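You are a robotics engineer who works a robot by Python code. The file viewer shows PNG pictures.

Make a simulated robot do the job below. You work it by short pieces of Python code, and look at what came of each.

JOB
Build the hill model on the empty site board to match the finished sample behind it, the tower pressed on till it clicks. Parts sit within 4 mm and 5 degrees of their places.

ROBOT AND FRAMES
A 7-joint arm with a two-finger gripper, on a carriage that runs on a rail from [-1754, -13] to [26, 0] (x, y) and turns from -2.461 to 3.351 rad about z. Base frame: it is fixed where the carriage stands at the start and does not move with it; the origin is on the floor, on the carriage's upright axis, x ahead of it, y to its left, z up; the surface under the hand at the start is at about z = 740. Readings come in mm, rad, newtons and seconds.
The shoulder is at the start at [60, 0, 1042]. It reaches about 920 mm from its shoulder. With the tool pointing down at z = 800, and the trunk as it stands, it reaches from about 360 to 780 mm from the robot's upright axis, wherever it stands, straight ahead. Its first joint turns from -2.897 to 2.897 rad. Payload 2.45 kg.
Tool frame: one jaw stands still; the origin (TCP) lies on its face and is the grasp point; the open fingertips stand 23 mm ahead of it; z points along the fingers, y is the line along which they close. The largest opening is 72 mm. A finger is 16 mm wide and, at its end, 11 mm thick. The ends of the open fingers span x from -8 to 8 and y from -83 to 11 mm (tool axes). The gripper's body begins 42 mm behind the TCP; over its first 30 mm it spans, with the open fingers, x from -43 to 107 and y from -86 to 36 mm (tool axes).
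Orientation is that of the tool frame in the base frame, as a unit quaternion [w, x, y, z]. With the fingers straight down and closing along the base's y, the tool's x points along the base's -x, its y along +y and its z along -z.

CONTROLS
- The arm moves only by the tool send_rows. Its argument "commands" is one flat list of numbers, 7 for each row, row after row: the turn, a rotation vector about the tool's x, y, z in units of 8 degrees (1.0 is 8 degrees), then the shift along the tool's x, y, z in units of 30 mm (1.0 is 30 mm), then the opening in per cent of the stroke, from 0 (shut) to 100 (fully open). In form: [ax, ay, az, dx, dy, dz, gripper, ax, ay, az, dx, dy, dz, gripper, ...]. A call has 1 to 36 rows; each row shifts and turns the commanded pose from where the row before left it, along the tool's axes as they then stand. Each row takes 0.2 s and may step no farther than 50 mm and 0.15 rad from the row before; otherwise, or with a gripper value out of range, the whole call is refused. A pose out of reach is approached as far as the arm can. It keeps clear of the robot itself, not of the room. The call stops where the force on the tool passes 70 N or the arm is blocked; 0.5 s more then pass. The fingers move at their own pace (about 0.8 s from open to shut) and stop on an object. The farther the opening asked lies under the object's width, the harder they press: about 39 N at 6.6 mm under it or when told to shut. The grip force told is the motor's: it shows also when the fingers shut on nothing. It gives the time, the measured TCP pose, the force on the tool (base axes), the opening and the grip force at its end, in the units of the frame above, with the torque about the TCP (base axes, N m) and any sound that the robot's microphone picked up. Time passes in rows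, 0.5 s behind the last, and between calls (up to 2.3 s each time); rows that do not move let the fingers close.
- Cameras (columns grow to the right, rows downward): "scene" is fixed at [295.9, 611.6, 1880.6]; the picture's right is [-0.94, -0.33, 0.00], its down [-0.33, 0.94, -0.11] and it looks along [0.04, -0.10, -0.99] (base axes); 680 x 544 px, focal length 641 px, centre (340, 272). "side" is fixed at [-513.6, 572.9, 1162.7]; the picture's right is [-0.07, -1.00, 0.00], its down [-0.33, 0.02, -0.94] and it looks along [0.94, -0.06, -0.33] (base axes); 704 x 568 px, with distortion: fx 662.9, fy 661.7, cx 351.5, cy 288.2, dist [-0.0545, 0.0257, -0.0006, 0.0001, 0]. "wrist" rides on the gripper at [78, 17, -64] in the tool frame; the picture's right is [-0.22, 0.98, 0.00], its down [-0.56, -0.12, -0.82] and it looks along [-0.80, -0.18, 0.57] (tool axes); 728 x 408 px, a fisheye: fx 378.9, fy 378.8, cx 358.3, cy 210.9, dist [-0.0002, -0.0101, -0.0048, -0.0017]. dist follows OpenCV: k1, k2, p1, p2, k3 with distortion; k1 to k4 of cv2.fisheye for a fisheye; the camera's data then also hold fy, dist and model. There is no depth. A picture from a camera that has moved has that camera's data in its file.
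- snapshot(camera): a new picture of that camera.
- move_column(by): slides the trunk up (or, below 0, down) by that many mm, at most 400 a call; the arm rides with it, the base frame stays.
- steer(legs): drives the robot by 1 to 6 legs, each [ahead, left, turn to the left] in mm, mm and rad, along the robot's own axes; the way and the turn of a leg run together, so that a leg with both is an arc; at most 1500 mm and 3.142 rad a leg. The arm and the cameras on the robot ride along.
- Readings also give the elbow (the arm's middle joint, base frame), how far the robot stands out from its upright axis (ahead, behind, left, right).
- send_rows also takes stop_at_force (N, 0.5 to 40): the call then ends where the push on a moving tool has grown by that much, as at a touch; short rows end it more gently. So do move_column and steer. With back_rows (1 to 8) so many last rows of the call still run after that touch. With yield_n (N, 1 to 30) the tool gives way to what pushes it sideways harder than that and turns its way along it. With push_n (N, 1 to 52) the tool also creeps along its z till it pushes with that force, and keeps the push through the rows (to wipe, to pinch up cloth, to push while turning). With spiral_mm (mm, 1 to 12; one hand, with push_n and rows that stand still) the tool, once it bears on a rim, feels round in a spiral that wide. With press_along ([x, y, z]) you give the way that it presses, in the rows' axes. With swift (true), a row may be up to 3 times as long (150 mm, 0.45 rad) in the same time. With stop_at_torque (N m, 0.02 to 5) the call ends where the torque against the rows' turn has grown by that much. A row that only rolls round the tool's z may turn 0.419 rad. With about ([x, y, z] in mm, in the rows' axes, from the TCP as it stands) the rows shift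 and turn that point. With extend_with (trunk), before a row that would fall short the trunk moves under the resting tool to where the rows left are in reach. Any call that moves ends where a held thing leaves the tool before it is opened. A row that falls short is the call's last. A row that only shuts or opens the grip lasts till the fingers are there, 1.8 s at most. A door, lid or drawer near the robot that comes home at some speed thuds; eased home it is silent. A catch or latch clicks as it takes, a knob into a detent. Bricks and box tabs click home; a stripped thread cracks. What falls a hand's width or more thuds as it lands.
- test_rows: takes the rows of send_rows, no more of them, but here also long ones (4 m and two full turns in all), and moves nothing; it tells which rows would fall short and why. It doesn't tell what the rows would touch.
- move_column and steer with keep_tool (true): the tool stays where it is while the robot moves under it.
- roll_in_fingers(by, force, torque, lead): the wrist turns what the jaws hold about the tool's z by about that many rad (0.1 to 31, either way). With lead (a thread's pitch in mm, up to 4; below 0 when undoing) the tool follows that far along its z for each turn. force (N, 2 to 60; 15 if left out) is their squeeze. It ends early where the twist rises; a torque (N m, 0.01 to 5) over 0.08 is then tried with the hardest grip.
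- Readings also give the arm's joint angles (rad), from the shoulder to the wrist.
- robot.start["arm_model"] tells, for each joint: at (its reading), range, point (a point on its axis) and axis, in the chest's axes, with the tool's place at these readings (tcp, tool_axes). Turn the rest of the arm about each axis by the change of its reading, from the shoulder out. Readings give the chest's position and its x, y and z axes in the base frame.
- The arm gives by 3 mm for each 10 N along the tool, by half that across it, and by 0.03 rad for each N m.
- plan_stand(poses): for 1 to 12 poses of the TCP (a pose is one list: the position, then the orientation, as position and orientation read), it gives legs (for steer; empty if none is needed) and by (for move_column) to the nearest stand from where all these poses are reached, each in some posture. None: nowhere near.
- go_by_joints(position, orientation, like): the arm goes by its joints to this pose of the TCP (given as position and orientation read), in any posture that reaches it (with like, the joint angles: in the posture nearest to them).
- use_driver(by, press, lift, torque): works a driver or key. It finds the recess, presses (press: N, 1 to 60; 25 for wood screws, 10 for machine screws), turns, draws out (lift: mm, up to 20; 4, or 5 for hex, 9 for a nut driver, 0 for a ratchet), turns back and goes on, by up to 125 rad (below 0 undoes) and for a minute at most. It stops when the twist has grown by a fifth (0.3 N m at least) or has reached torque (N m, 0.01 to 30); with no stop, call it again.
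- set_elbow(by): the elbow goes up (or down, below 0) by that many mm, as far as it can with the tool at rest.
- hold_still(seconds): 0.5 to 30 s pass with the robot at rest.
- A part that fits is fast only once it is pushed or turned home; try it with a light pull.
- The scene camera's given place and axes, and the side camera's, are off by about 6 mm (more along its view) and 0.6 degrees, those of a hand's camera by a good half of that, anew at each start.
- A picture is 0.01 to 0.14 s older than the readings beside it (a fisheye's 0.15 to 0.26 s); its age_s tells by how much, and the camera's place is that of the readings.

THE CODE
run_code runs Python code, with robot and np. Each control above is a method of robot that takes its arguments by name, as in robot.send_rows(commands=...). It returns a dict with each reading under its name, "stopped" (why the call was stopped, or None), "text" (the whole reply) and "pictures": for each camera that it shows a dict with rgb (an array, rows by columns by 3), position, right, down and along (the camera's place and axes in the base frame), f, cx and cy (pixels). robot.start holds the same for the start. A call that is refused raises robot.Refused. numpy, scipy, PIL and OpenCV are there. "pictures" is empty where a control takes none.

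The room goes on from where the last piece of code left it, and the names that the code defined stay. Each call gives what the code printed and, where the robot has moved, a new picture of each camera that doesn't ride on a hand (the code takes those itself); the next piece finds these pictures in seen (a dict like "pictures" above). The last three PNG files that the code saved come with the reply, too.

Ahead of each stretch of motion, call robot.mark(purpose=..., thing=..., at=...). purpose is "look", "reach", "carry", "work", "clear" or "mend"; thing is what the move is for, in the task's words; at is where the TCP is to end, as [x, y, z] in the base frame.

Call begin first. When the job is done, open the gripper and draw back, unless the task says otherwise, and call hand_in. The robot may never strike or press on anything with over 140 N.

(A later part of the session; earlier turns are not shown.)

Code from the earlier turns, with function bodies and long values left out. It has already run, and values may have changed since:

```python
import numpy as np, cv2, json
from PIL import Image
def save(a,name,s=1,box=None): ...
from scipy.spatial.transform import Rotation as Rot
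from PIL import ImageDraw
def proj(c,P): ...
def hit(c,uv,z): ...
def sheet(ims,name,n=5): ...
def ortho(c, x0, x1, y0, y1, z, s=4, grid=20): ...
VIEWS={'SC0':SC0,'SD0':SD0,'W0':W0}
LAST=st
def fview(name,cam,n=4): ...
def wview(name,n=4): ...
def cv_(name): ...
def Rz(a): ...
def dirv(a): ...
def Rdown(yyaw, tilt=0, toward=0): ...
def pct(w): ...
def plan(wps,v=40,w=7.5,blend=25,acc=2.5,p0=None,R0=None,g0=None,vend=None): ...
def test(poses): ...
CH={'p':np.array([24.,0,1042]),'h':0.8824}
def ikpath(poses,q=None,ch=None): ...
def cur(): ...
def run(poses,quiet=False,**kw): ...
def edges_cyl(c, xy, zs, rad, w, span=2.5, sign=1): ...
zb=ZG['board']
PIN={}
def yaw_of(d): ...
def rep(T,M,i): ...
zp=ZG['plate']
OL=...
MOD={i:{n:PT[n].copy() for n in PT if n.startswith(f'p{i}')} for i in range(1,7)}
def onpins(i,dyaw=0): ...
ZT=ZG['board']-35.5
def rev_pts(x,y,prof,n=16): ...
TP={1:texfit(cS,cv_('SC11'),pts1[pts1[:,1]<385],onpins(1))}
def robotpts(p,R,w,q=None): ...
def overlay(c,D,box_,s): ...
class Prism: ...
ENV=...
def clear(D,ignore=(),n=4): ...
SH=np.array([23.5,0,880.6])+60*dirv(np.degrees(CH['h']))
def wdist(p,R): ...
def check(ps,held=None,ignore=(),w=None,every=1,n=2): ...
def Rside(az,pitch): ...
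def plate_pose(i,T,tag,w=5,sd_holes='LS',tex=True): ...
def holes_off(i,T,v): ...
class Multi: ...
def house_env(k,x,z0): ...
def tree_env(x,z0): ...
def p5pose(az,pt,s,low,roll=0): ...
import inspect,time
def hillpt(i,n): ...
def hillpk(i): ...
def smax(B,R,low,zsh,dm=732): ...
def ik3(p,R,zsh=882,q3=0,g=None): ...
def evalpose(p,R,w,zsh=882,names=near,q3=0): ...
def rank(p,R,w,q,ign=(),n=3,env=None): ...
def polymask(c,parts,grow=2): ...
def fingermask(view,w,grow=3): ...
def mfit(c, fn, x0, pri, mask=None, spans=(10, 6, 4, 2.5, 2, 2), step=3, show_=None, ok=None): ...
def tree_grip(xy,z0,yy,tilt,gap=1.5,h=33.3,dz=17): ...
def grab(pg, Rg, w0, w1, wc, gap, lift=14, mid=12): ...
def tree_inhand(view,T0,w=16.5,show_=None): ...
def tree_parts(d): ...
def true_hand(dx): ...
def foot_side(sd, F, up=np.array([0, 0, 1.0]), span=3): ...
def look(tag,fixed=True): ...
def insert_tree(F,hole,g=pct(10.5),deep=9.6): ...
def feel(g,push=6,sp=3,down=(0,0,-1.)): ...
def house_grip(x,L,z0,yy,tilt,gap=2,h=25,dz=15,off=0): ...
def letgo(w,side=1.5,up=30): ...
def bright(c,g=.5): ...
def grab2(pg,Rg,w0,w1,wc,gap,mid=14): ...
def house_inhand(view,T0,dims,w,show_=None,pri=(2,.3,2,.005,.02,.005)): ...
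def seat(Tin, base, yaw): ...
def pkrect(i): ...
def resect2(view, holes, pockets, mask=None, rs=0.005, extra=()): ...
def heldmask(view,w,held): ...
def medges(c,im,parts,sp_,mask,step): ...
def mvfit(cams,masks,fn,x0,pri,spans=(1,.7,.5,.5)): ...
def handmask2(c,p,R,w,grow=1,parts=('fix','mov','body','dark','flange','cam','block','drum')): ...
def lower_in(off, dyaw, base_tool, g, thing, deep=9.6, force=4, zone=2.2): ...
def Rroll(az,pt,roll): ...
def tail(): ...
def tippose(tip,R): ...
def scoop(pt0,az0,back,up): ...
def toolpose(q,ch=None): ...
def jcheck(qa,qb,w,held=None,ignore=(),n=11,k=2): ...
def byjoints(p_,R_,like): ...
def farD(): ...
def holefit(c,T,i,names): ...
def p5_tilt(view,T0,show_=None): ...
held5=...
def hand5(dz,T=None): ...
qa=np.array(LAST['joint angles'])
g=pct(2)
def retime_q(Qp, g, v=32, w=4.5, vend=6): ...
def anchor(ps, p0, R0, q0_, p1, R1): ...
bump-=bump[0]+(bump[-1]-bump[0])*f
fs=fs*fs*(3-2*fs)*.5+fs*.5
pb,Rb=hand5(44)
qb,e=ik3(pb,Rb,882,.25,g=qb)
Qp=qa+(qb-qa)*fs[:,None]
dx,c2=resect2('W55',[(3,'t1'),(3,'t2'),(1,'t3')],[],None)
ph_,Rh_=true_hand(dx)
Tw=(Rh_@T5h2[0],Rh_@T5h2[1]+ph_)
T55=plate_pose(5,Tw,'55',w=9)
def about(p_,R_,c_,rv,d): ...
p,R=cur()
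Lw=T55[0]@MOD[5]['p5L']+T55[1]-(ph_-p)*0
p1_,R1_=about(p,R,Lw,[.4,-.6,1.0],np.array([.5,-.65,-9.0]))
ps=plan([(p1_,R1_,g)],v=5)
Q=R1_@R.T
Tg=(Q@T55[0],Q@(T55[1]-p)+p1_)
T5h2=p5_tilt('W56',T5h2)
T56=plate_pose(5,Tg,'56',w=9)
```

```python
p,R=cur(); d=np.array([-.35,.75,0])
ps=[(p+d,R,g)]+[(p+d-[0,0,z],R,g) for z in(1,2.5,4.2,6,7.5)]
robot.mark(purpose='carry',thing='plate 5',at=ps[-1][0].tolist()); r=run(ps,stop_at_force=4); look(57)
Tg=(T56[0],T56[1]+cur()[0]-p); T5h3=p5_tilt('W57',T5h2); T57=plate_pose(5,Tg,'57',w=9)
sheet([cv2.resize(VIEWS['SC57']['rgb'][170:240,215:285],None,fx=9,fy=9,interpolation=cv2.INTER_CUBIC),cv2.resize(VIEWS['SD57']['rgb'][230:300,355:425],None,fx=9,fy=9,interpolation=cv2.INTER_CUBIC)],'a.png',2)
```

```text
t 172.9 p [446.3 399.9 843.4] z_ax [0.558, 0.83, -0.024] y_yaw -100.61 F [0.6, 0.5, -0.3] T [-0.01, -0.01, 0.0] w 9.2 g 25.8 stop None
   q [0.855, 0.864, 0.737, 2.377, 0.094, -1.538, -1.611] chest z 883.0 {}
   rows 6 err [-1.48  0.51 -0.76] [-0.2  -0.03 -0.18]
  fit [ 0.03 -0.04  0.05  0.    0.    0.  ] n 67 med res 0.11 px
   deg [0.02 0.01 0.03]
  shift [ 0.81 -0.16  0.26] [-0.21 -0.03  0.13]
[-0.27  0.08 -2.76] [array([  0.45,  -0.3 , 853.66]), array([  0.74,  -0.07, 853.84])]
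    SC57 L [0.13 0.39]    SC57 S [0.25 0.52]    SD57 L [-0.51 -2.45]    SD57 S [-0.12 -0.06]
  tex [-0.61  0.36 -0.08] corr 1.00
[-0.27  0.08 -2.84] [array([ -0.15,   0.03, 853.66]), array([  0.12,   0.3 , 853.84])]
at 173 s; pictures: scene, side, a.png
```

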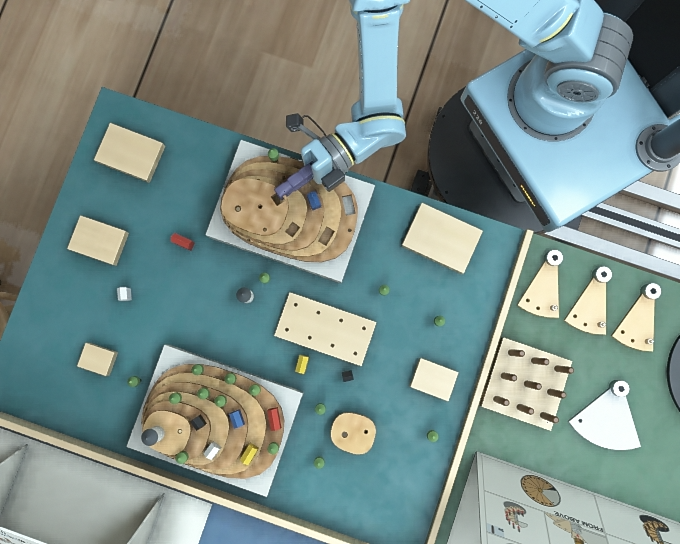

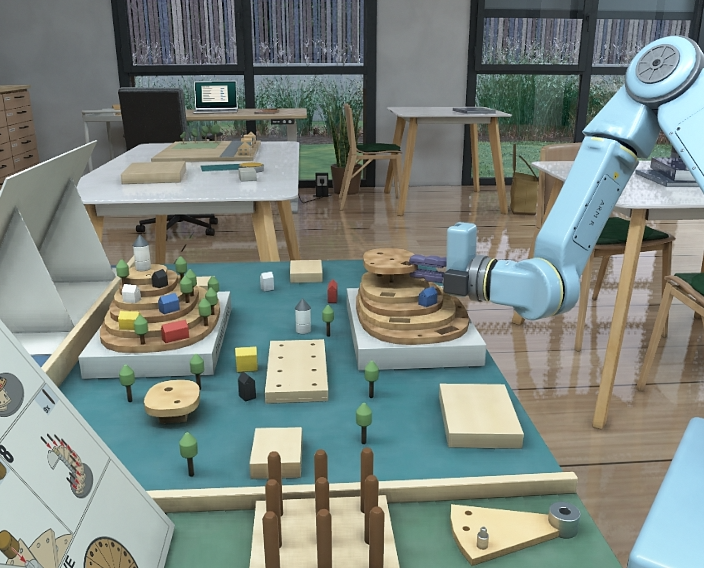

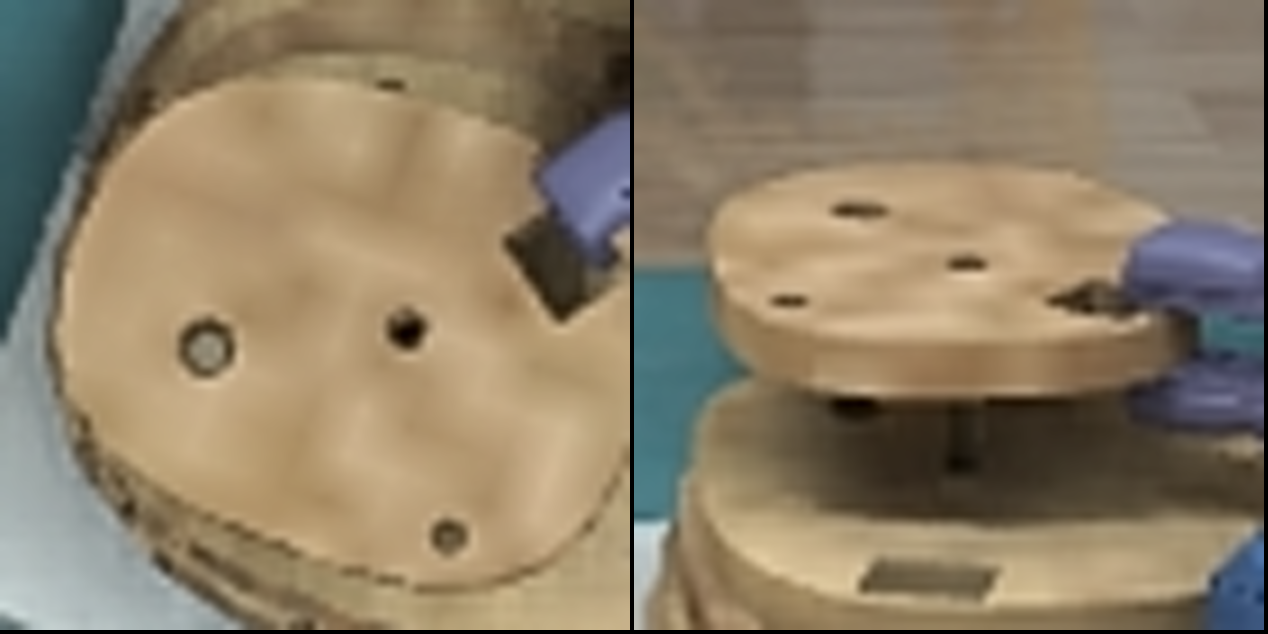

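```python
p,R=cur(); ps=[(p-[0,.1,z],R,g) for z in(2,4.5,6.5,8,9.7,11.8,13.8)]
robot.mark(purpose='carry',thing='plate 5',at=ps[-1][0].tolist()); r=run(ps,stop_at_force=4); look(58)
Tg=(T57[0],T57[1]+cur()[0]-p); T5h3=p5_tilt('W58',T5h2); T58=plate_pose(5,Tg,'58',w=9)
sheet([cv2.resize(VIEWS['SC58']['rgb'][170:240,215:285],None,fx=9,fy=9,interpolation=cv2.INTER_CUBIC),cv2.resize(VIEWS['SD58']['rgb'][240:310,365:435],None,fx=9,fy=9,interpolation=cv2.INTER_CUBIC)],'a.png',2); save(VIEWS['W58']['rgb'],'b.png',2)
```

```text
t 175.1 p [447.1 401.3 830.9] z_ax [0.558, 0.829, -0.023] y_yaw -103.61 F [0.6, -0.3, -0.5] T [-0.01, 0.0, -0.05] w 9.2 g 25.4 stop None
   q [0.845, 0.906, 0.721, 2.37, 0.091, -1.573, -1.618] chest z 883.0 {}
   rows 7 err [-0.34  1.89  0.71] [-0.05  0.03 -0.2 ]
  fit [ 0.02 -0.04 -0.   -0.    0.    0.  ] n 67 med res 0.12 px
   deg [-0.01  0.04  0.1 ]
  shift [ 0.75 -0.74 -0.62] [-0.46 -0.38  1.35]
[-0.73 -0.31 -1.5 ] [array([  0.17,   0.17, 839.43]), array([  0.8 ,  -0.32, 839.52])]
    SC58 L [-0.09  0.27]    SC58 S [0.21 0.58]    SD58 L [ 0.61 -2.87]    SD58 S [-0.46  0.08]
  tex [-0.59  0.55 -1.41] corr 1.00
[-0.73 -0.3  -2.9 ] [array([ -0.1 ,   0.16, 839.43]), array([  0.16,   0.46, 839.52])]
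at 176 s; pictures: scene, side, a.png, b.png
```

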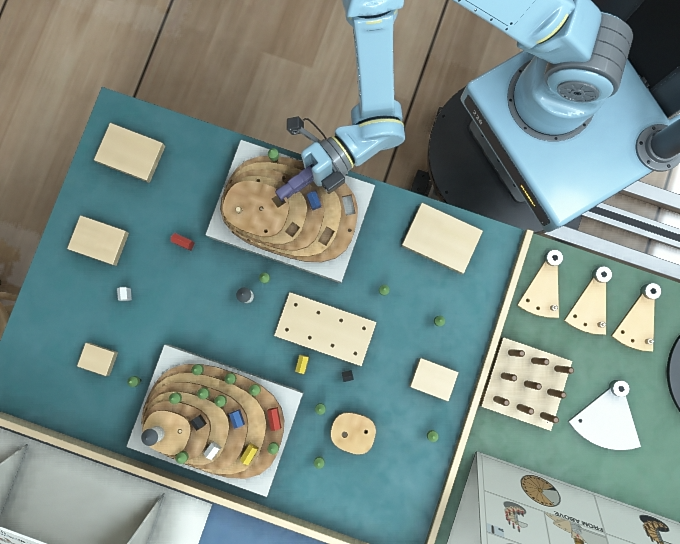

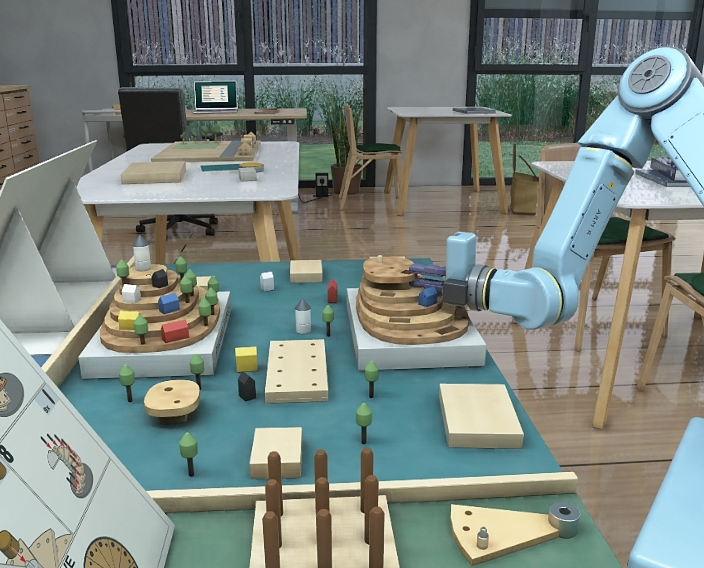

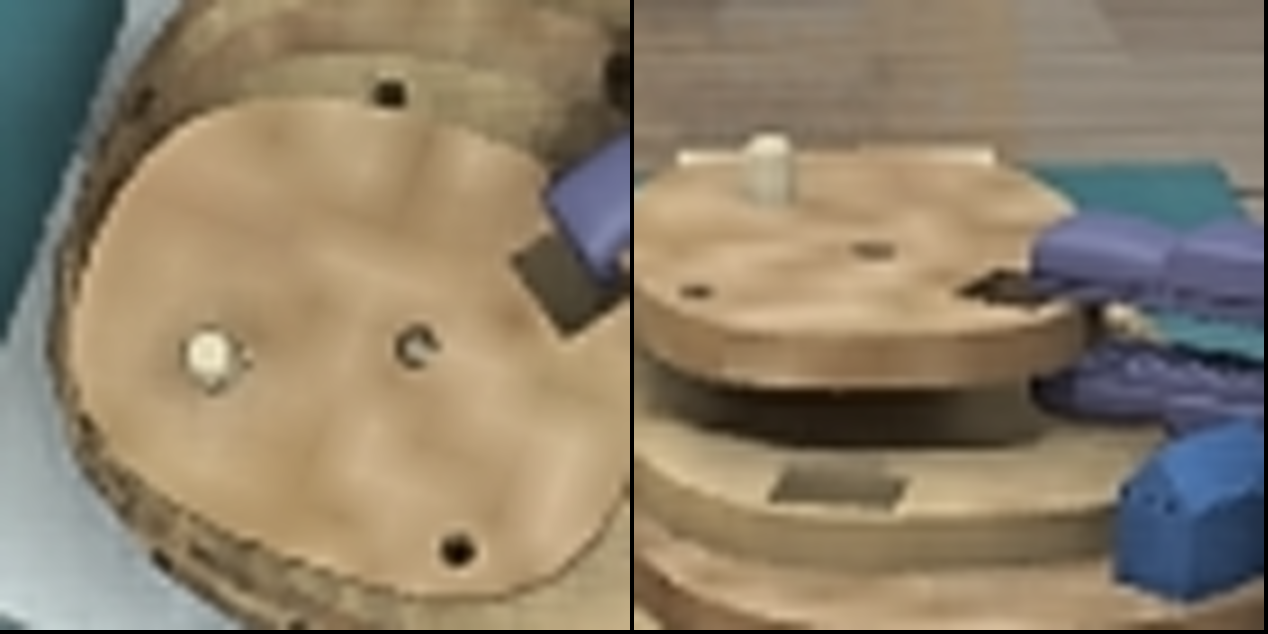

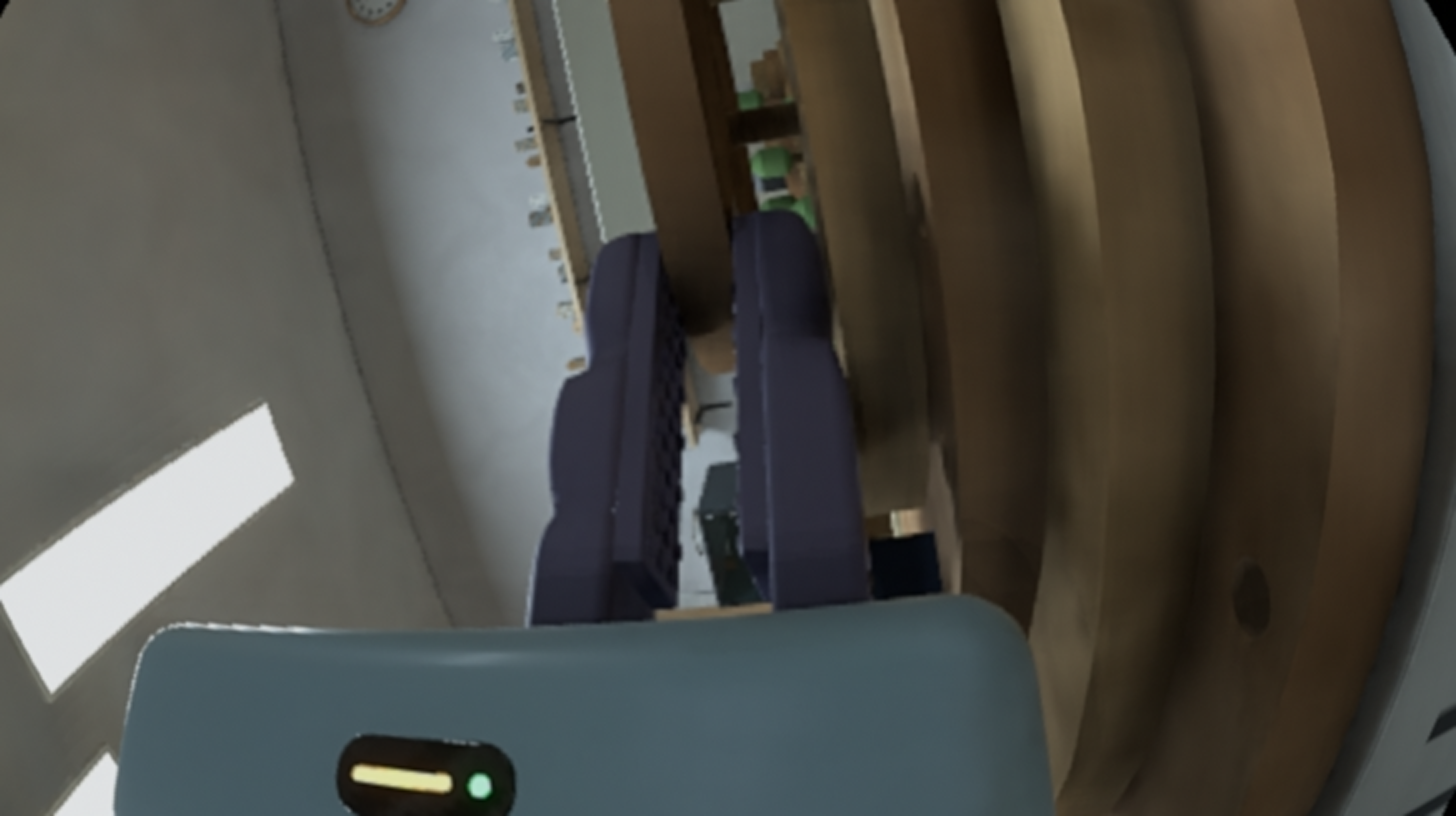

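```python
ENV['h5']=Prism((OL[5][:,:2]-0)@onpins(5)[0][:2,:2].T+onpins(5)[1][:2],zb+40,zb+50); ENV['b5']=Prism(np.array([[651,760],[711,762],[710,810],[650,808]]),ZT,760)
O6=OL[6][:,:2]; T6=onpins(6); print('yaw',yaw_of(T6[0][:,0]),MOD[6])
for a in range(70,115,5):
    u=dirv(a)[:2]; s=O6@u; t=O6@dirv(a-90)[:2]; m1=s<s.min()+.4; m2=s>s.max()-.4; print(a,'width %.1f'%(s.max()-s.min()),'contacts',t[m1].mean().round(1),t[m2].mean().round(1))
def p6pose(a,gap,depth=8.5):
    u=dirv(a); v=dirv(a-90); s=O6@u[:2]; t=O6@v[:2]; tm=(t[s<s.min()+.4].mean()+t[s>s.max()-.4].mean())/2
    return u*(s.min()-gap+1.1)+v*tm+[0,0,zp-depth+23],Rdown(a+180)
p6,R6=p6pose(90,2)
for q3 in(-.8,-.4,0,.4,.8):
    q,e=ik3(p6,R6,882,q3,g=[-.4,1,0,.9,0,1.5,-2.4]); pp,Rp=T6[0]@p6+T6[1],T6[0]@R6; q2,e2=ik3(pp,Rp,882,q3,g=[0,.7,0,1.5,0,1.2,-2.8]); print(q3,q.round(2),'%.3f'%e,q2.round(2),'%.3f'%e2)
print(wdist(p6,R6),rank(p6,R6,72,q,('p6',),4),rank(pp,Rp,70,q2,(),4))
o=ortho(cv_('SC58'),160,300,690,830,zp,s=6); im=Image.fromarray(o); d=ImageDraw.Draw(im); d.line([((x-160)*6,(830-y)*6) for x,y in O6],fill=(255,0,0)); im.save('a.png')
```

```text
yaw -2.2471351035028664 {'p6L': array([225.26, 754.67, 769.86]), 'p6S': array([192.97, 738.13, 769.87])}
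70 width 70.3 contacts -64.1 -48.0
75 width 69.0 contacts 2.4 18.6
80 width 67.6 contacts 70.7 85.2
85 width 66.1 contacts 138.3 152.4
90 width 65.0 contacts 208.1 213.3
95 width 65.0 contacts 279.0 270.9
100 width 66.3 contacts 344.5 331.5
105 width 67.3 contacts 405.8 390.9
110 width 68.6 contacts 462.6 445.5
-0.8 [-0.76  1.15 -0.8   0.92  0.29  1.56 -2.59] 0.000 [-0.29  0.81 -0.8   1.48  0.24  1.32 -3.  ] 0.213
-0.4 [-0.63  1.07 -0.4   0.92 -0.04  1.44 -2.38] 0.000 [-0.07  0.7  -0.4   1.48 -0.03  1.2  -2.95] 0.000
0 [-0.47  1.04  0.    0.92 -0.4   1.4  -2.19] 0.000 [ 0.17  0.67  0.    1.48 -0.32  1.17 -2.71] 0.000
0.4 [-0.31  1.07  0.4   0.92 -0.78  1.44 -2.02] 0.000 [ 0.41  0.7   0.4   1.48 -0.63  1.2  -2.49] 0.000
0.8 [-0.18  1.15  0.8   0.92 -1.2   1.56 -1.91] 0.000 [ 0.63  0.81  0.8   1.47 -0.98  1.32 -2.31] 0.000
689.283752783699 [(18.5, 'fix', 'b6'), (21.1, 'mov', 'b6'), (21.3, 'fix', 'table'), (21.3, 'mov', 'table')] [(1.5, 'fix', 'h5'), (1.7, 'mov', 'h5'), (11.5, 'fix', 'h4'), (11.5, 'mov', 'h4')]
at 176 s; pictures: a.png
```

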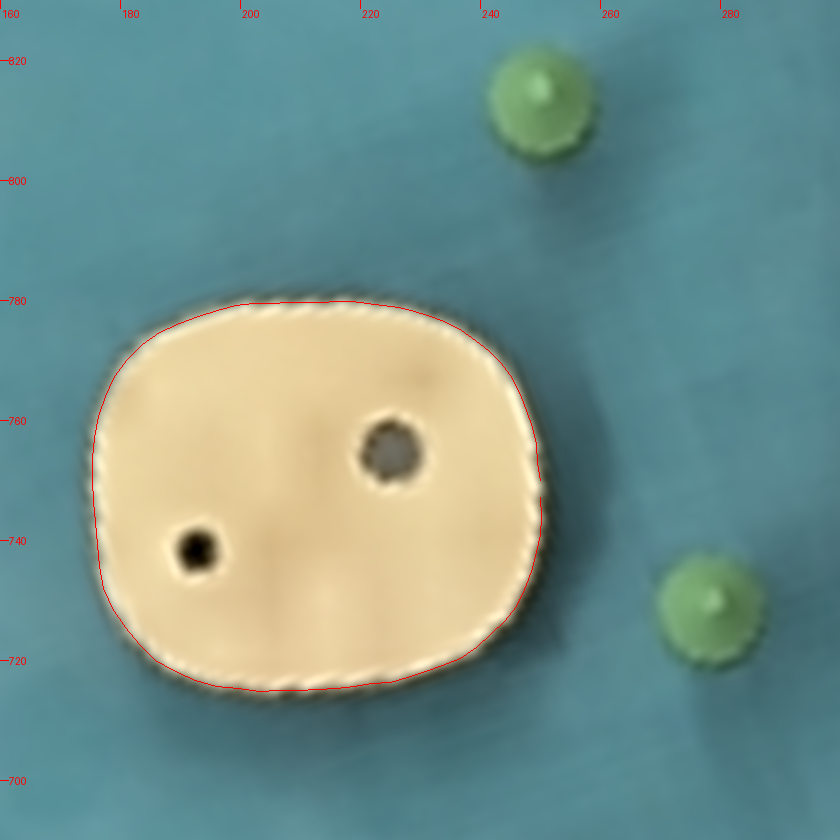

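```python
p,R=cur(); z=R[:,2]
p6,R6=p6pose(92,3); ph=p6+[0,0,16]; ppre=ph+[0,-6,45]; qb,e=ik3(ppre,R6,882,.35,g=[-.4,1,0,.9,0,1.5,-2.4])
ps=[(p,R,pct(14)),(p-z*2,R,pct(20))]; ps+=plan([(p-z*19+[0,0,1],R,pct(30),6),(p-z*26+[0,0,75],Rside(57,10),pct(72),24)],p0=p-z*2,R0=R,g0=pct(20),blend=5)
check(ps,every=2,n=3); qa=ikpath(ps)[-1,:7]; jcheck(qa,qb,72)
```

```text
0 [447. 400. 830.] d 353 [ 0.85  0.9   0.72  2.37  0.09 -1.57 -1.62  0.  ] [(-4.6, 'fix', 'h5'), (-0.1, 'fix', 'h4'), (6.7, 'body', 'h3')]
2 [443. 394. 831.] d 346 [ 0.86  0.9   0.72  2.4   0.09 -1.59 -1.61  0.  ] [(-3.4, 'fix', 'h5'), (2.0, 'fix', 'h4'), (10.3, 'fix', 'h3')]
4 [437. 385. 833.] d 336 [ 0.88  0.89  0.73  2.43  0.09 -1.61 -1.61  0.  ] [(4.2, 'fix', 'h4'), (7.0, 'fix', 'h5'), (12.5, 'fix', 'h3')]
6 [435. 382. 863.] d 330 [ 0.89  0.75  0.75  2.45  0.09 -1.45 -1.58  0.  ] [(23.4, 'fix', 'blueF'), (26.9, 'fix', 'h5'), (33.7, 'body', 'blueF')]
8 [433. 379. 900.] d 333 [ 0.93  0.57  0.78  2.44  0.04 -1.21 -1.54  0.  ] []
9 [433. 378. 906.] d 334 [ 0.94  0.55  0.78  2.44  0.03 -1.17 -1.53  0.  ] []
0.0 [433. 378. 906.] [ 0.54  0.83 -0.17] []
0.1 [441. 430. 887.] [ 0.45  0.84 -0.3 ] [(38.3, 'fix', 'pinS'), (44.1, 'fix', 'h5')]
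0.2 [441. 481. 869.] [ 0.35  0.83 -0.42] [(24.6, 'fix', 'h5'), (34.0, 'fix', 'h4')]
0.3 [433. 527. 853.] [ 0.26  0.8  -0.54] [(22.0, 'cam', 'pinS'), (26.3, 'cam', 'pinL')]
0.4 [419. 568. 839.] [ 0.17  0.73 -0.66] [(13.6, 'cam', 'pinL'), (27.6, 'cam', 'h5')]
0.5 [399. 605. 829.] [ 0.1   0.64 -0.76] [(42.1, 'cam', 'h5')]
0.6 [374. 635. 822.] [ 0.05  0.52 -0.85] [(18.4, 'mov', 'sp1t3'), (35.3, 'fix', 'yellow')]
0.7 [343. 661. 821.] [ 0.02  0.39 -0.92] [(20.0, 'fix', 'yellow'), (21.2, 'mov', 'sh1')]
0.8 [307. 681. 824.] [ 0.01  0.26 -0.97] [(17.5, 'mov', 'sh1'), (29.7, 'fix', 'yellow')]
0.9 [263. 697. 832.] [ 0.    0.12 -0.99] [(32.3, 'fix', 'tE'), (36.8, 'fix', 'black')]
1.0 [211. 707. 845.] [ 0. -0. -1.] []
at 176 s; pictures: none, as the robot has not moved
```

```python
def Rbend(az,pt): return Rside(az,pt)
rel=[(p,R,pct(14)),(p-z*2,R,pct(20))]
wps=[(p-z*19+[0,0,1],R,pct(30),7),(p-z*22+[0,0,66],Rside(57,10),pct(50),26),([400,510,905],Rside(68,42),pct(72)),([275,660,870],Rside(84,76),pct(72)),(ph+[0,-2,30],R6,pct(72)),(ph,R6,pct(72),14)]
ps=rel+plan(wps,p0=p-z*2,R0=R,g0=pct(20),blend=[5,35,60,50,15],w=6.5); print(len(ps)); check(ps,every=2,n=2); print(test(ps))
```

```text
25
0 [447. 400. 830.] d 353 [ 0.85  0.9   0.72  2.37  0.09 -1.57 -1.62  0.  ] [(-4.6, 'fix', 'h5'), (-0.1, 'fix', 'h4')]
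2 [443. 393. 831.] d 345 [ 0.86  0.9   0.73  2.4   0.09 -1.59 -1.61  0.  ] [(-2.2, 'fix', 'h5'), (2.1, 'fix', 'h4')]
4 [437. 384. 836.] d 334 [ 0.88  0.87  0.73  2.43  0.09 -1.59 -1.61  0.  ] [(7.4, 'fix', 'h4'), (8.4, 'fix', 'h5')]
6 [435. 384. 879.] d 333 [ 0.9   0.66  0.76  2.44  0.07 -1.31 -1.57  0.  ] [(37.1, 'fix', 'blueF'), (41.1, 'fix', 'h5')]
8 [427. 410. 899.] d 358 [ 0.84  0.52  0.76  2.36  0.02 -0.94 -1.6   0.  ] []
10 [414. 458. 902.] d 404 [ 0.69  0.47  0.72  2.21 -0.01 -0.52 -1.71  0.  ] []
12 [397. 505. 903.] d 458 [ 0.48  0.46  0.59  2.02  0.   -0.12 -1.86  0.  ] []
14 [363. 555. 895.] d 507 [ 0.15  0.49  0.34  1.84 -0.04  0.22 -1.93  0.  ] []
16 [321. 604. 883.] d 561 [-0.09  0.57  0.2   1.63 -0.18  0.57 -1.94  0.  ] []
18 [279. 653. 869.] d 620 [-0.23  0.72  0.17  1.35 -0.33  0.95 -2.01  0.  ] []
20 [232. 695. 843.] d 672 [-0.36  0.9   0.14  1.05 -0.48  1.32 -2.13  0.  ] []
22 [212. 711. 821.] d 692 [-0.42  1.    0.12  0.9  -0.54  1.48 -2.2   0.  ] [(28.6, 'fix', 'p6'), (28.8, 'mov', 'p6')]
24 [211. 713. 800.] d 691 [-0.42  1.03  0.13  0.91 -0.53  1.44 -2.18  0.  ] [(7.6, 'fix', 'p6'), (9.2, 'mov', 'p6')]
every row is in reach
at 176 s; pictures: scene, side
```

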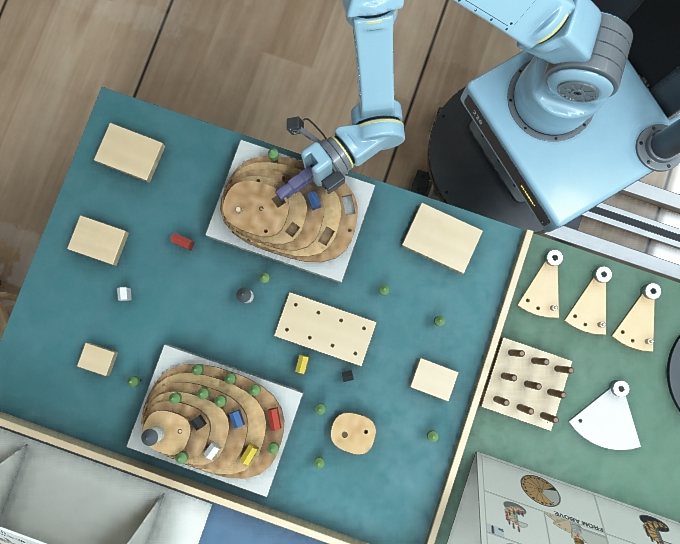

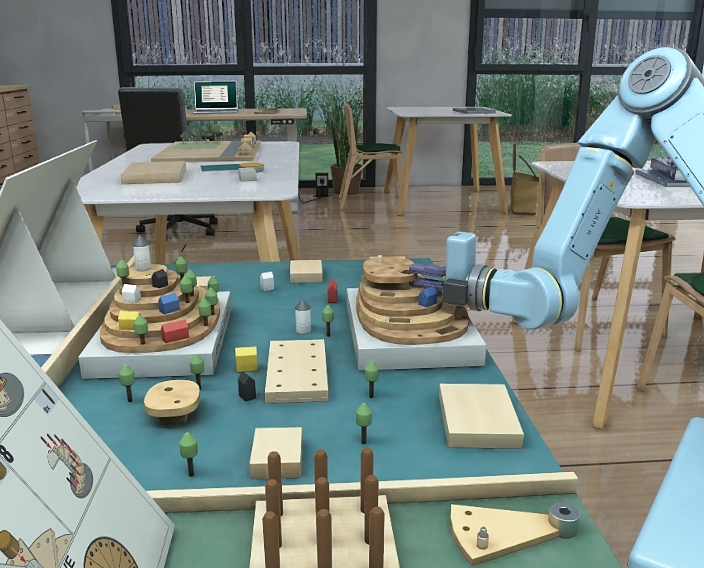

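```python
a=rel+plan([(p-z*18+[0,0,1],R,pct(30),8)],p0=p-z*2,R0=R,g0=pct(20),v=8,vend=4)
robot.mark(purpose='clear',thing='plate 5',at=a[-1][0].tolist()); r=run(a); print([l for l in r['text'].split('\n') if 'sound' in l or 'heard' in l]); wview('W59'); fview('SC59','scene'); fview('SD59','side',8)
T59=plate_pose(5,onpins(5),'59',w=30); save(VIEWS['W59']['rgb'],'b.png',2); save(VIEWS['SD59']['rgb'],'a.png',10,(345,235,465,335))
```

```text
t 177.7 p [438.  383.6 831.8] z_ax [0.56, 0.828, -0.025] y_yaw -101.00 F [-0.6, 1.0, -0.5] T [0.01, 0.01, -0.02] w 30.5 g 0.0 stop None
   q [0.883, 0.901, 0.738, 2.424, 0.089, -1.602, -1.627] chest z 882.7 {}
   rows 6 err [ 0.64 -1.25  0.07] [-0.22 -0.01 -0.23]
[]
  shift [1.3  0.04 0.59] [ 0.08  0.32 -1.37]
[ 0.07  0.32 -4.01] [array([  1.49,  -0.6 , 825.99]), array([  1.46,   0.33, 826.21])]
    SC59 L [-0.18  0.73]    SC59 S [-0.44  0.7 ]    SD59 L [-0.18 -2.66]    SD59 S [-0.07 -1.75]
  tex [-0.59  0.22  1.31] corr 0.97
[ 0.07  0.32 -2.69] [array([  0.6 ,   0.15, 825.99]), array([  0.91,   0.34, 826.21])]
at 178 s; pictures: scene, side, b.png, a.png
```

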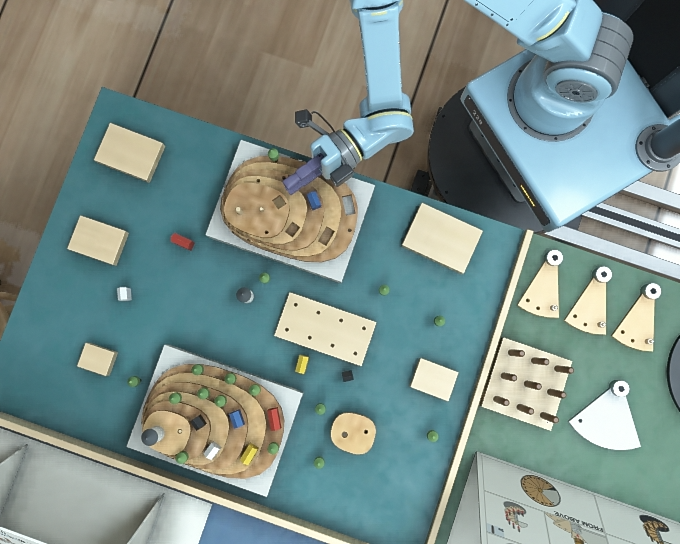

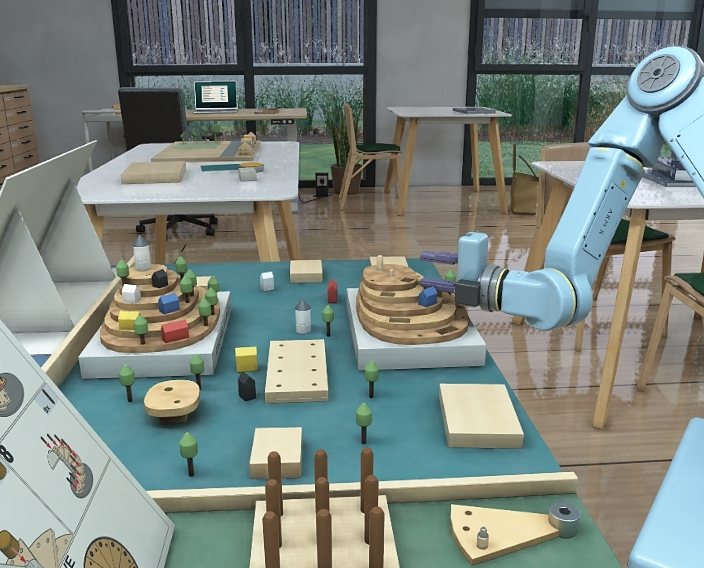

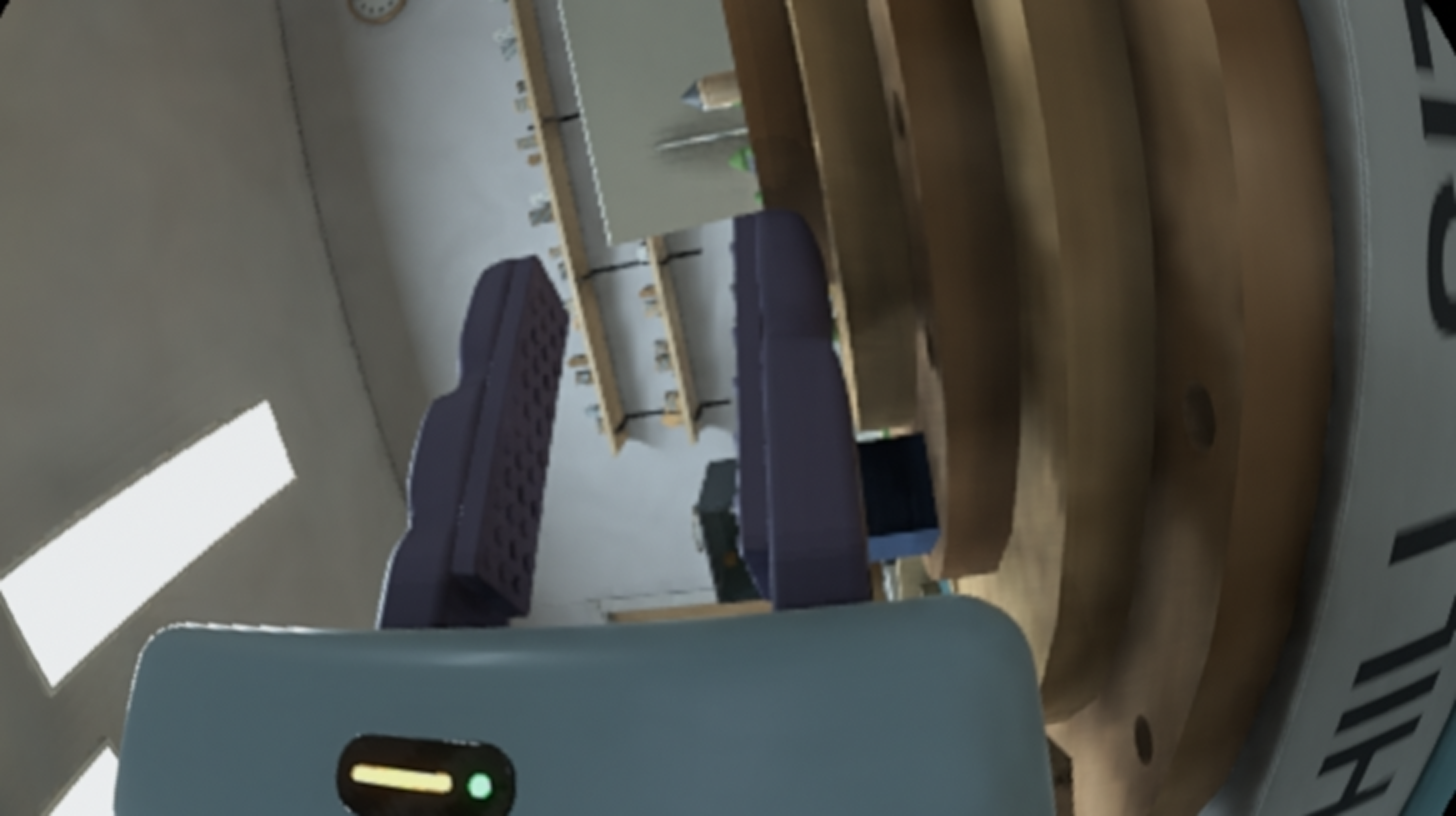

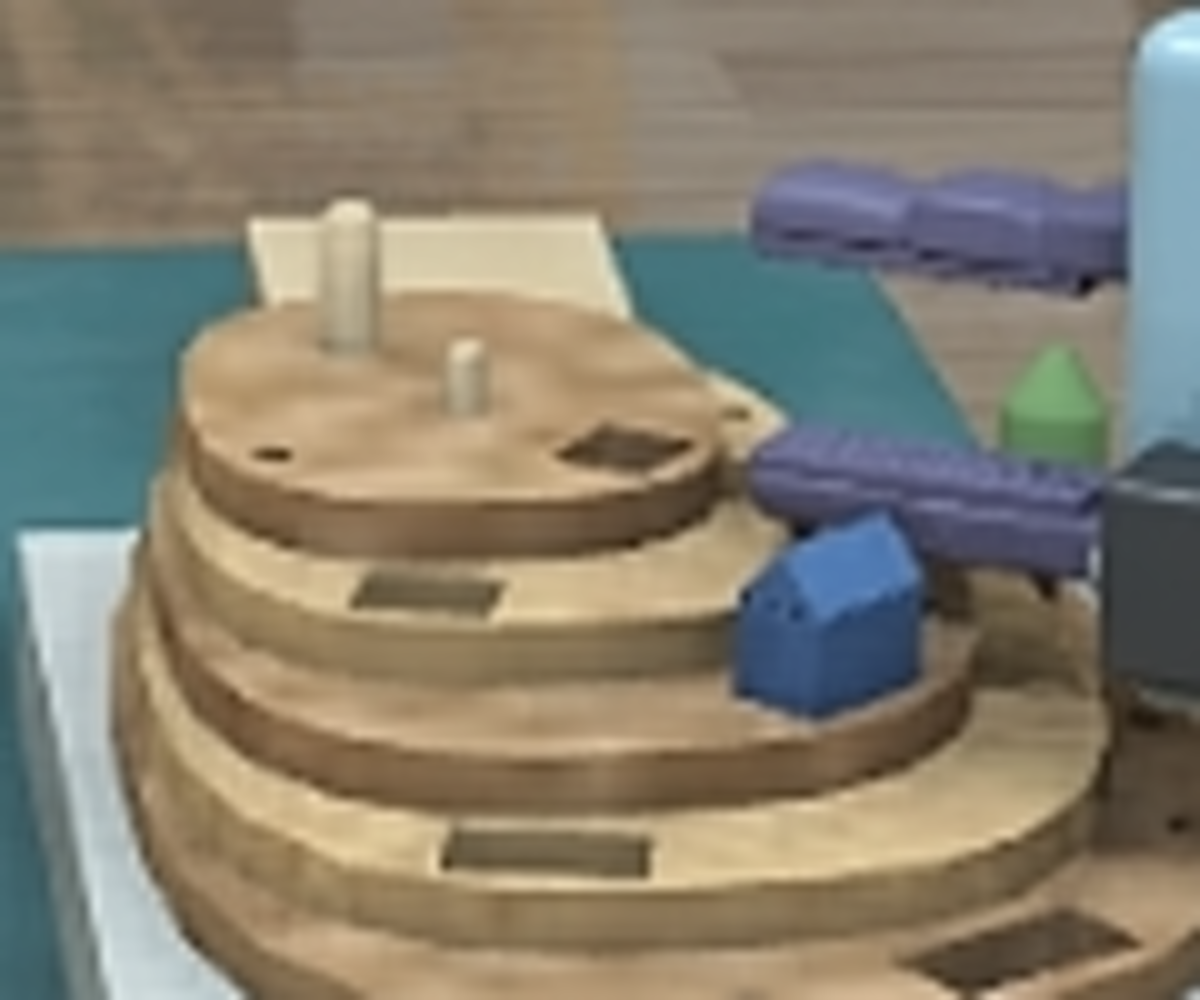

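```python
def level(T,i): 
    c0=(MOD[i][f'p{i}L']+MOD[i][f'p{i}S'])/2; Rr=Rz(yaw_of(T[0][:,0])); w=T[0]@c0+T[1]; w[2]=zb+10*i; return Rr,w-Rr@c0
TP[5]=level(T59,5)
ps=plan([(cur()[0]-z*3+[0,0,64],Rside(57,10),pct(50),26)]+wps[2:],blend=[35,60,50,15],w=6.5); check(ps[:4],n=2)
robot.mark(purpose='reach',thing='plate 6',at=ph.tolist()); r=run(ps); look(60); c=cv_('W60')
SL6=np.vstack([np.c_[O6,np.full(len(O6),z_)] for z_ in(zp-10,zp)])
D={'s':SL6,'L':rev_pts(*MOD[6]['p6L'][:2],[(5.25,zp)]),'S':rev_pts(*MOD[6]['p6S'][:2],[(3.75,zp)])}
Image.fromarray(overlay(c,D,np.array([60,0,560,260]),3)).save('a.png')
```

```text
0 [437. 384. 844.] d 334 [ 0.89  0.84  0.75  2.44  0.09 -1.54 -1.62  0.  ] [(10.4, 'fix', 'h5'), (14.4, 'fix', 'blueF')]
1 [436. 383. 868.] d 333 [ 0.9   0.72  0.76  2.44  0.08 -1.38 -1.59  0.  ] [(27.9, 'fix', 'blueF'), (30.8, 'fix', 'h5')]
2 [435. 387. 887.] d 338 [ 0.9   0.62  0.77  2.42  0.06 -1.22 -1.58  0.  ] [(43.9, 'fix', 'blueF')]
3 [431. 401. 897.] d 350 [ 0.87  0.55  0.78  2.38  0.03 -1.03 -1.59  0.  ] []
t 182.2 p [210.4 713.  800.5] z_ax [0.0, -0.002, -1.0] y_yaw -87.82 F [-0.2, -0.7, 0.4] T [-0.03, 0.01, 0.0] w 72.1 g 0.0 stop None
   q [-0.408, 1.031, 0.152, 0.906, -0.552, 1.44, -2.175] chest z 884.2 {}
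   rows 20 err [-1.03 -0.11  0.16] [-0.11 -0.    0.18]
at 183 s; pictures: scene, side, a.png
```

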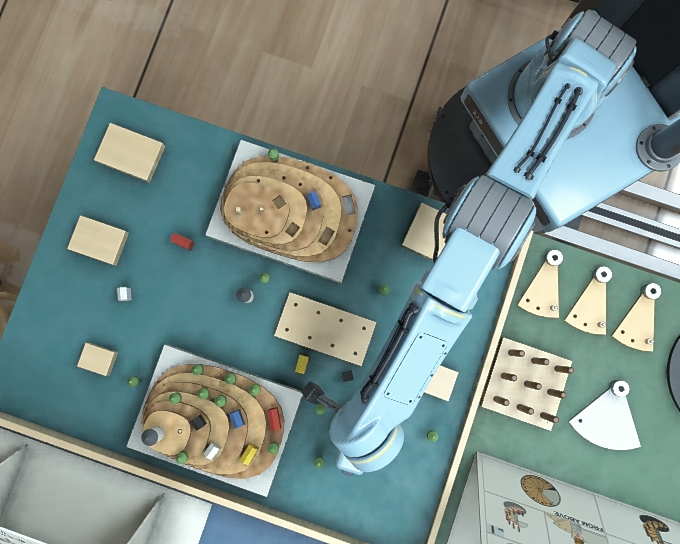

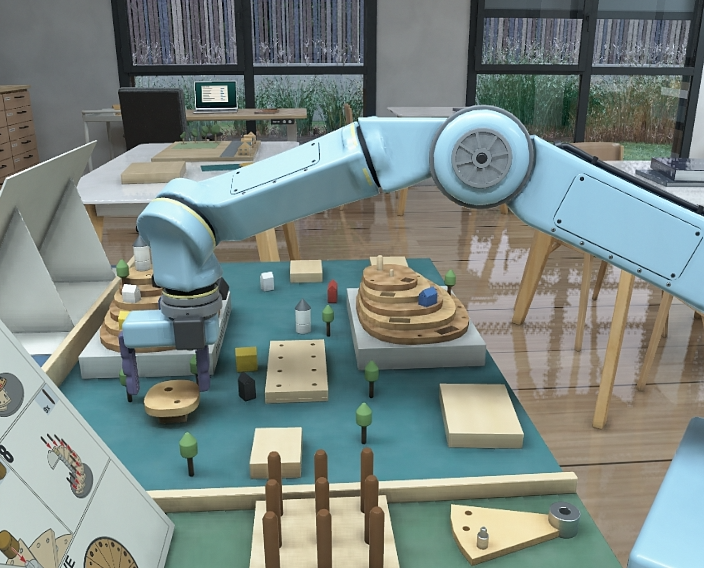

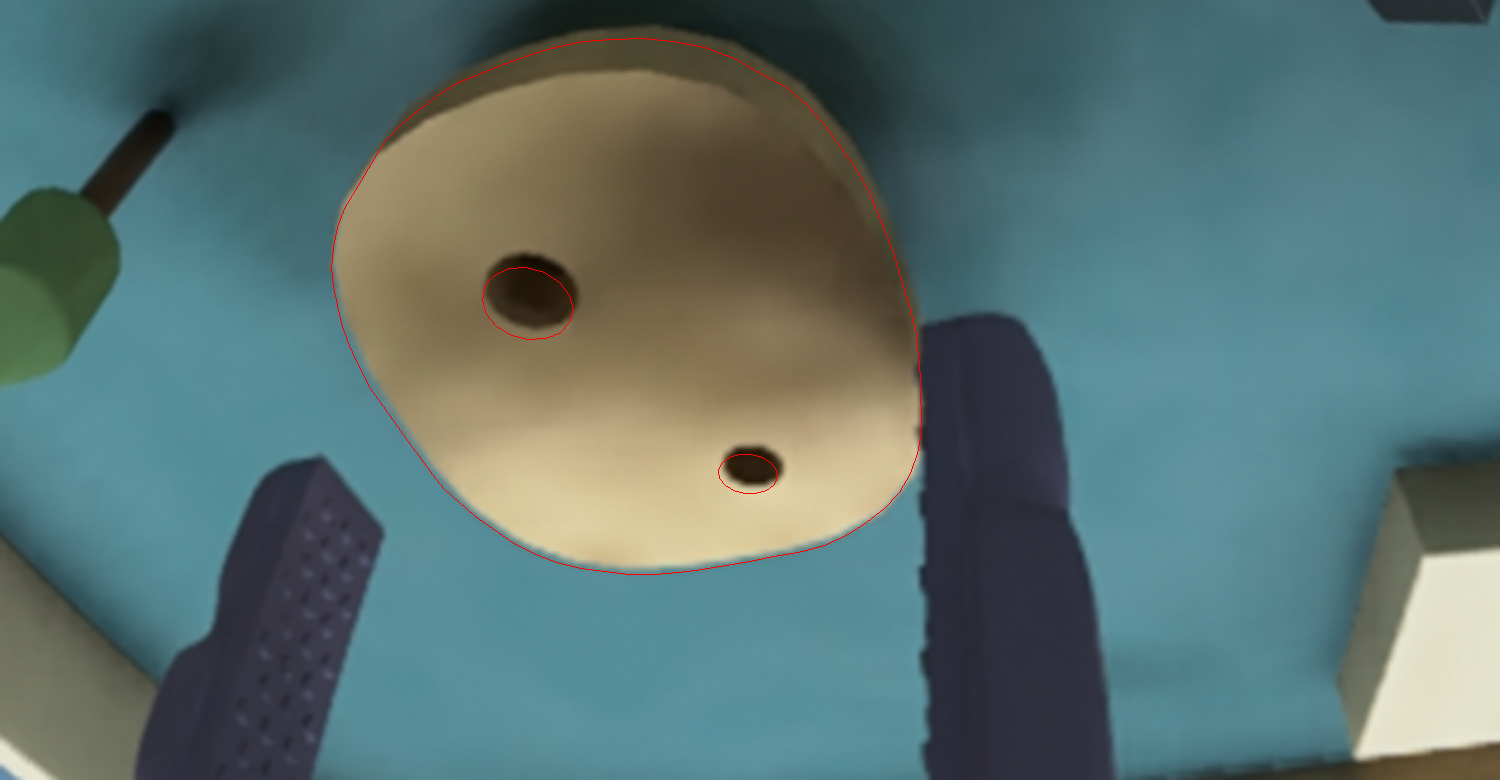

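```python
CH['p'][2]=LAST['chest position'][2]-.8; SH[2]=CH['p'][2]-1.4
c6=np.array([*O6.mean(0),zp]); fm=fingermask('W60',72)
def T6x(x): Q=Rz(x[3]); return Q,c6+x[:3]-Q@c6
x=mfit(bright(c,.7),lambda x:[SL6@T6x(x)[0].T+T6x(x)[1]],np.array([1.5,0,0,0]),np.array([3,3,1.5,2]),fm,spans=(5,3,2))
P_,U_=holefit(c,T6x(x),6,'LS'); print(U_-proj(c,P_), [hit(c,u,zp+x[2])[0]-p_ for u,p_ in zip(U_,P_)])
p,R=cur(); Y=((SL6@T6x(x)[0].T+T6x(x)[1])-p)@R; print('tool y range',Y[:,1].min(),Y[:,1].max(),'x at contacts',Y[Y[:,1].argmin(),0],Y[Y[:,1].argmax(),0],'z',Y[:,2].min())
x6=x
```

```text
fit [ 1.19 -0.95  0.06 -0.23] n 148 med res 0.16 px
[[ 0.04 -1.01]
 [ 0.45 -0.54]] [array([ 0.38, -0.17, -0.02]), array([ 0.22, -0.23, -0.04])]
tool y range -65.6177138705616 -0.9627161265282531 x at contacts -5.103373399801027 2.9464588704499084 z 30.447989334867014
at 183 s; pictures: none, as the robot has not moved
```

```python
p,R=cur(); pg=p+R@[-1,0.3,15.5]; g=pct(55)
ps=plan([(pg,R,100)],v=9); pc=pg-R[:,1]*1.9; ps+=[(pg-R[:,1]*1.1,R,pct(67.5)),(pc,R,g),(pc,R,g)]
robot.mark(purpose='reach',thing='plate 6',at=pc.tolist()); r=run(ps); assert 61<r['width']<66.5
T=T6x(x6); T6h=(R.T@T[0],(T[1]-pg)@R+[0,2.3,0])
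def hand_for(i,Th,dz):
    Ti=onpins(i); R_=Ti[0]@Th[0].T; return Ti[1]+[0,0,dz]-R_@Th[1],R_
pb,Rb=hand_for(6,T6h,31); held6=SL6@T6h[0].T+T6h[1]; ENV.pop('p6')
ps=plan([(pc+[0,-2,45],R,g,22),([330,590,895],R,g),(pb+[-6,6,24],Rb,g),(pb,Rb,g,12)],blend=[22,60,14]); check(ps,held6,w=65,every=2)
```

```text
t 184.4 p [211.3 715.1 784.1] z_ax [0.0, -0.004, -1.0] y_yaw -87.82 F [0.6, 0.5, 0.8] T [0.01, -0.03, 0.01] w 63.2 g 32.3 stop None
   q [-0.408, 1.054, 0.154, 0.904, -0.546, 1.414, -2.162] chest z 884.2 {}
   rows 7 err [ 1.27  0.47 -0.79] [-0.19 -0.    0.12]
0 [210. 714. 797.] d 691 [-0.41  1.03  0.15  0.91 -0.55  1.43 -2.17  0.  ] [(14.7, 'held', 'b6'), (20.0, 'mov', 'b6')]
2 [219. 703. 834.] d 689 [-0.39  0.97  0.15  0.93 -0.56  1.49 -2.21  0.  ] [(23.2, 'held', 'tE'), (43.3, 'mov', 'tD')]
4 [269. 652. 862.] d 661 [-0.28  0.83  0.16  1.12 -0.53  1.41 -2.26  0.  ] []
6 [322. 598. 888.] d 638 [-0.16  0.73  0.17  1.25 -0.51  1.38 -2.36  0.  ] []
8 [377. 543. 898.] d 621 [-0.02  0.66  0.17  1.35 -0.49  1.35 -2.46  0.  ] []
10 [434. 486. 902.] d 611 [ 0.11  0.63  0.16  1.4  -0.48  1.32 -2.58  0.  ] []
12 [483. 438. 905.] d 610 [ 0.22  0.62  0.15  1.4  -0.47  1.33 -2.7   0.  ] [(29.4, 'held', 'pinL'), (42.5, 'fix', 'pinL')]
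14 [494. 427. 890.] d 606 [ 0.25  0.64  0.15  1.42 -0.46  1.28 -2.7   0.  ] [(21.6, 'held', 'pinL'), (30.2, 'mov', 'pinL')]
15 [496. 425. 882.] d 604 [ 0.25  0.64  0.15  1.43 -0.45  1.26 -2.7   0.  ] [(18.5, 'held', 'pinL'), (23.1, 'held', 'pinS')]
at 184 s; pictures: scene, side
```

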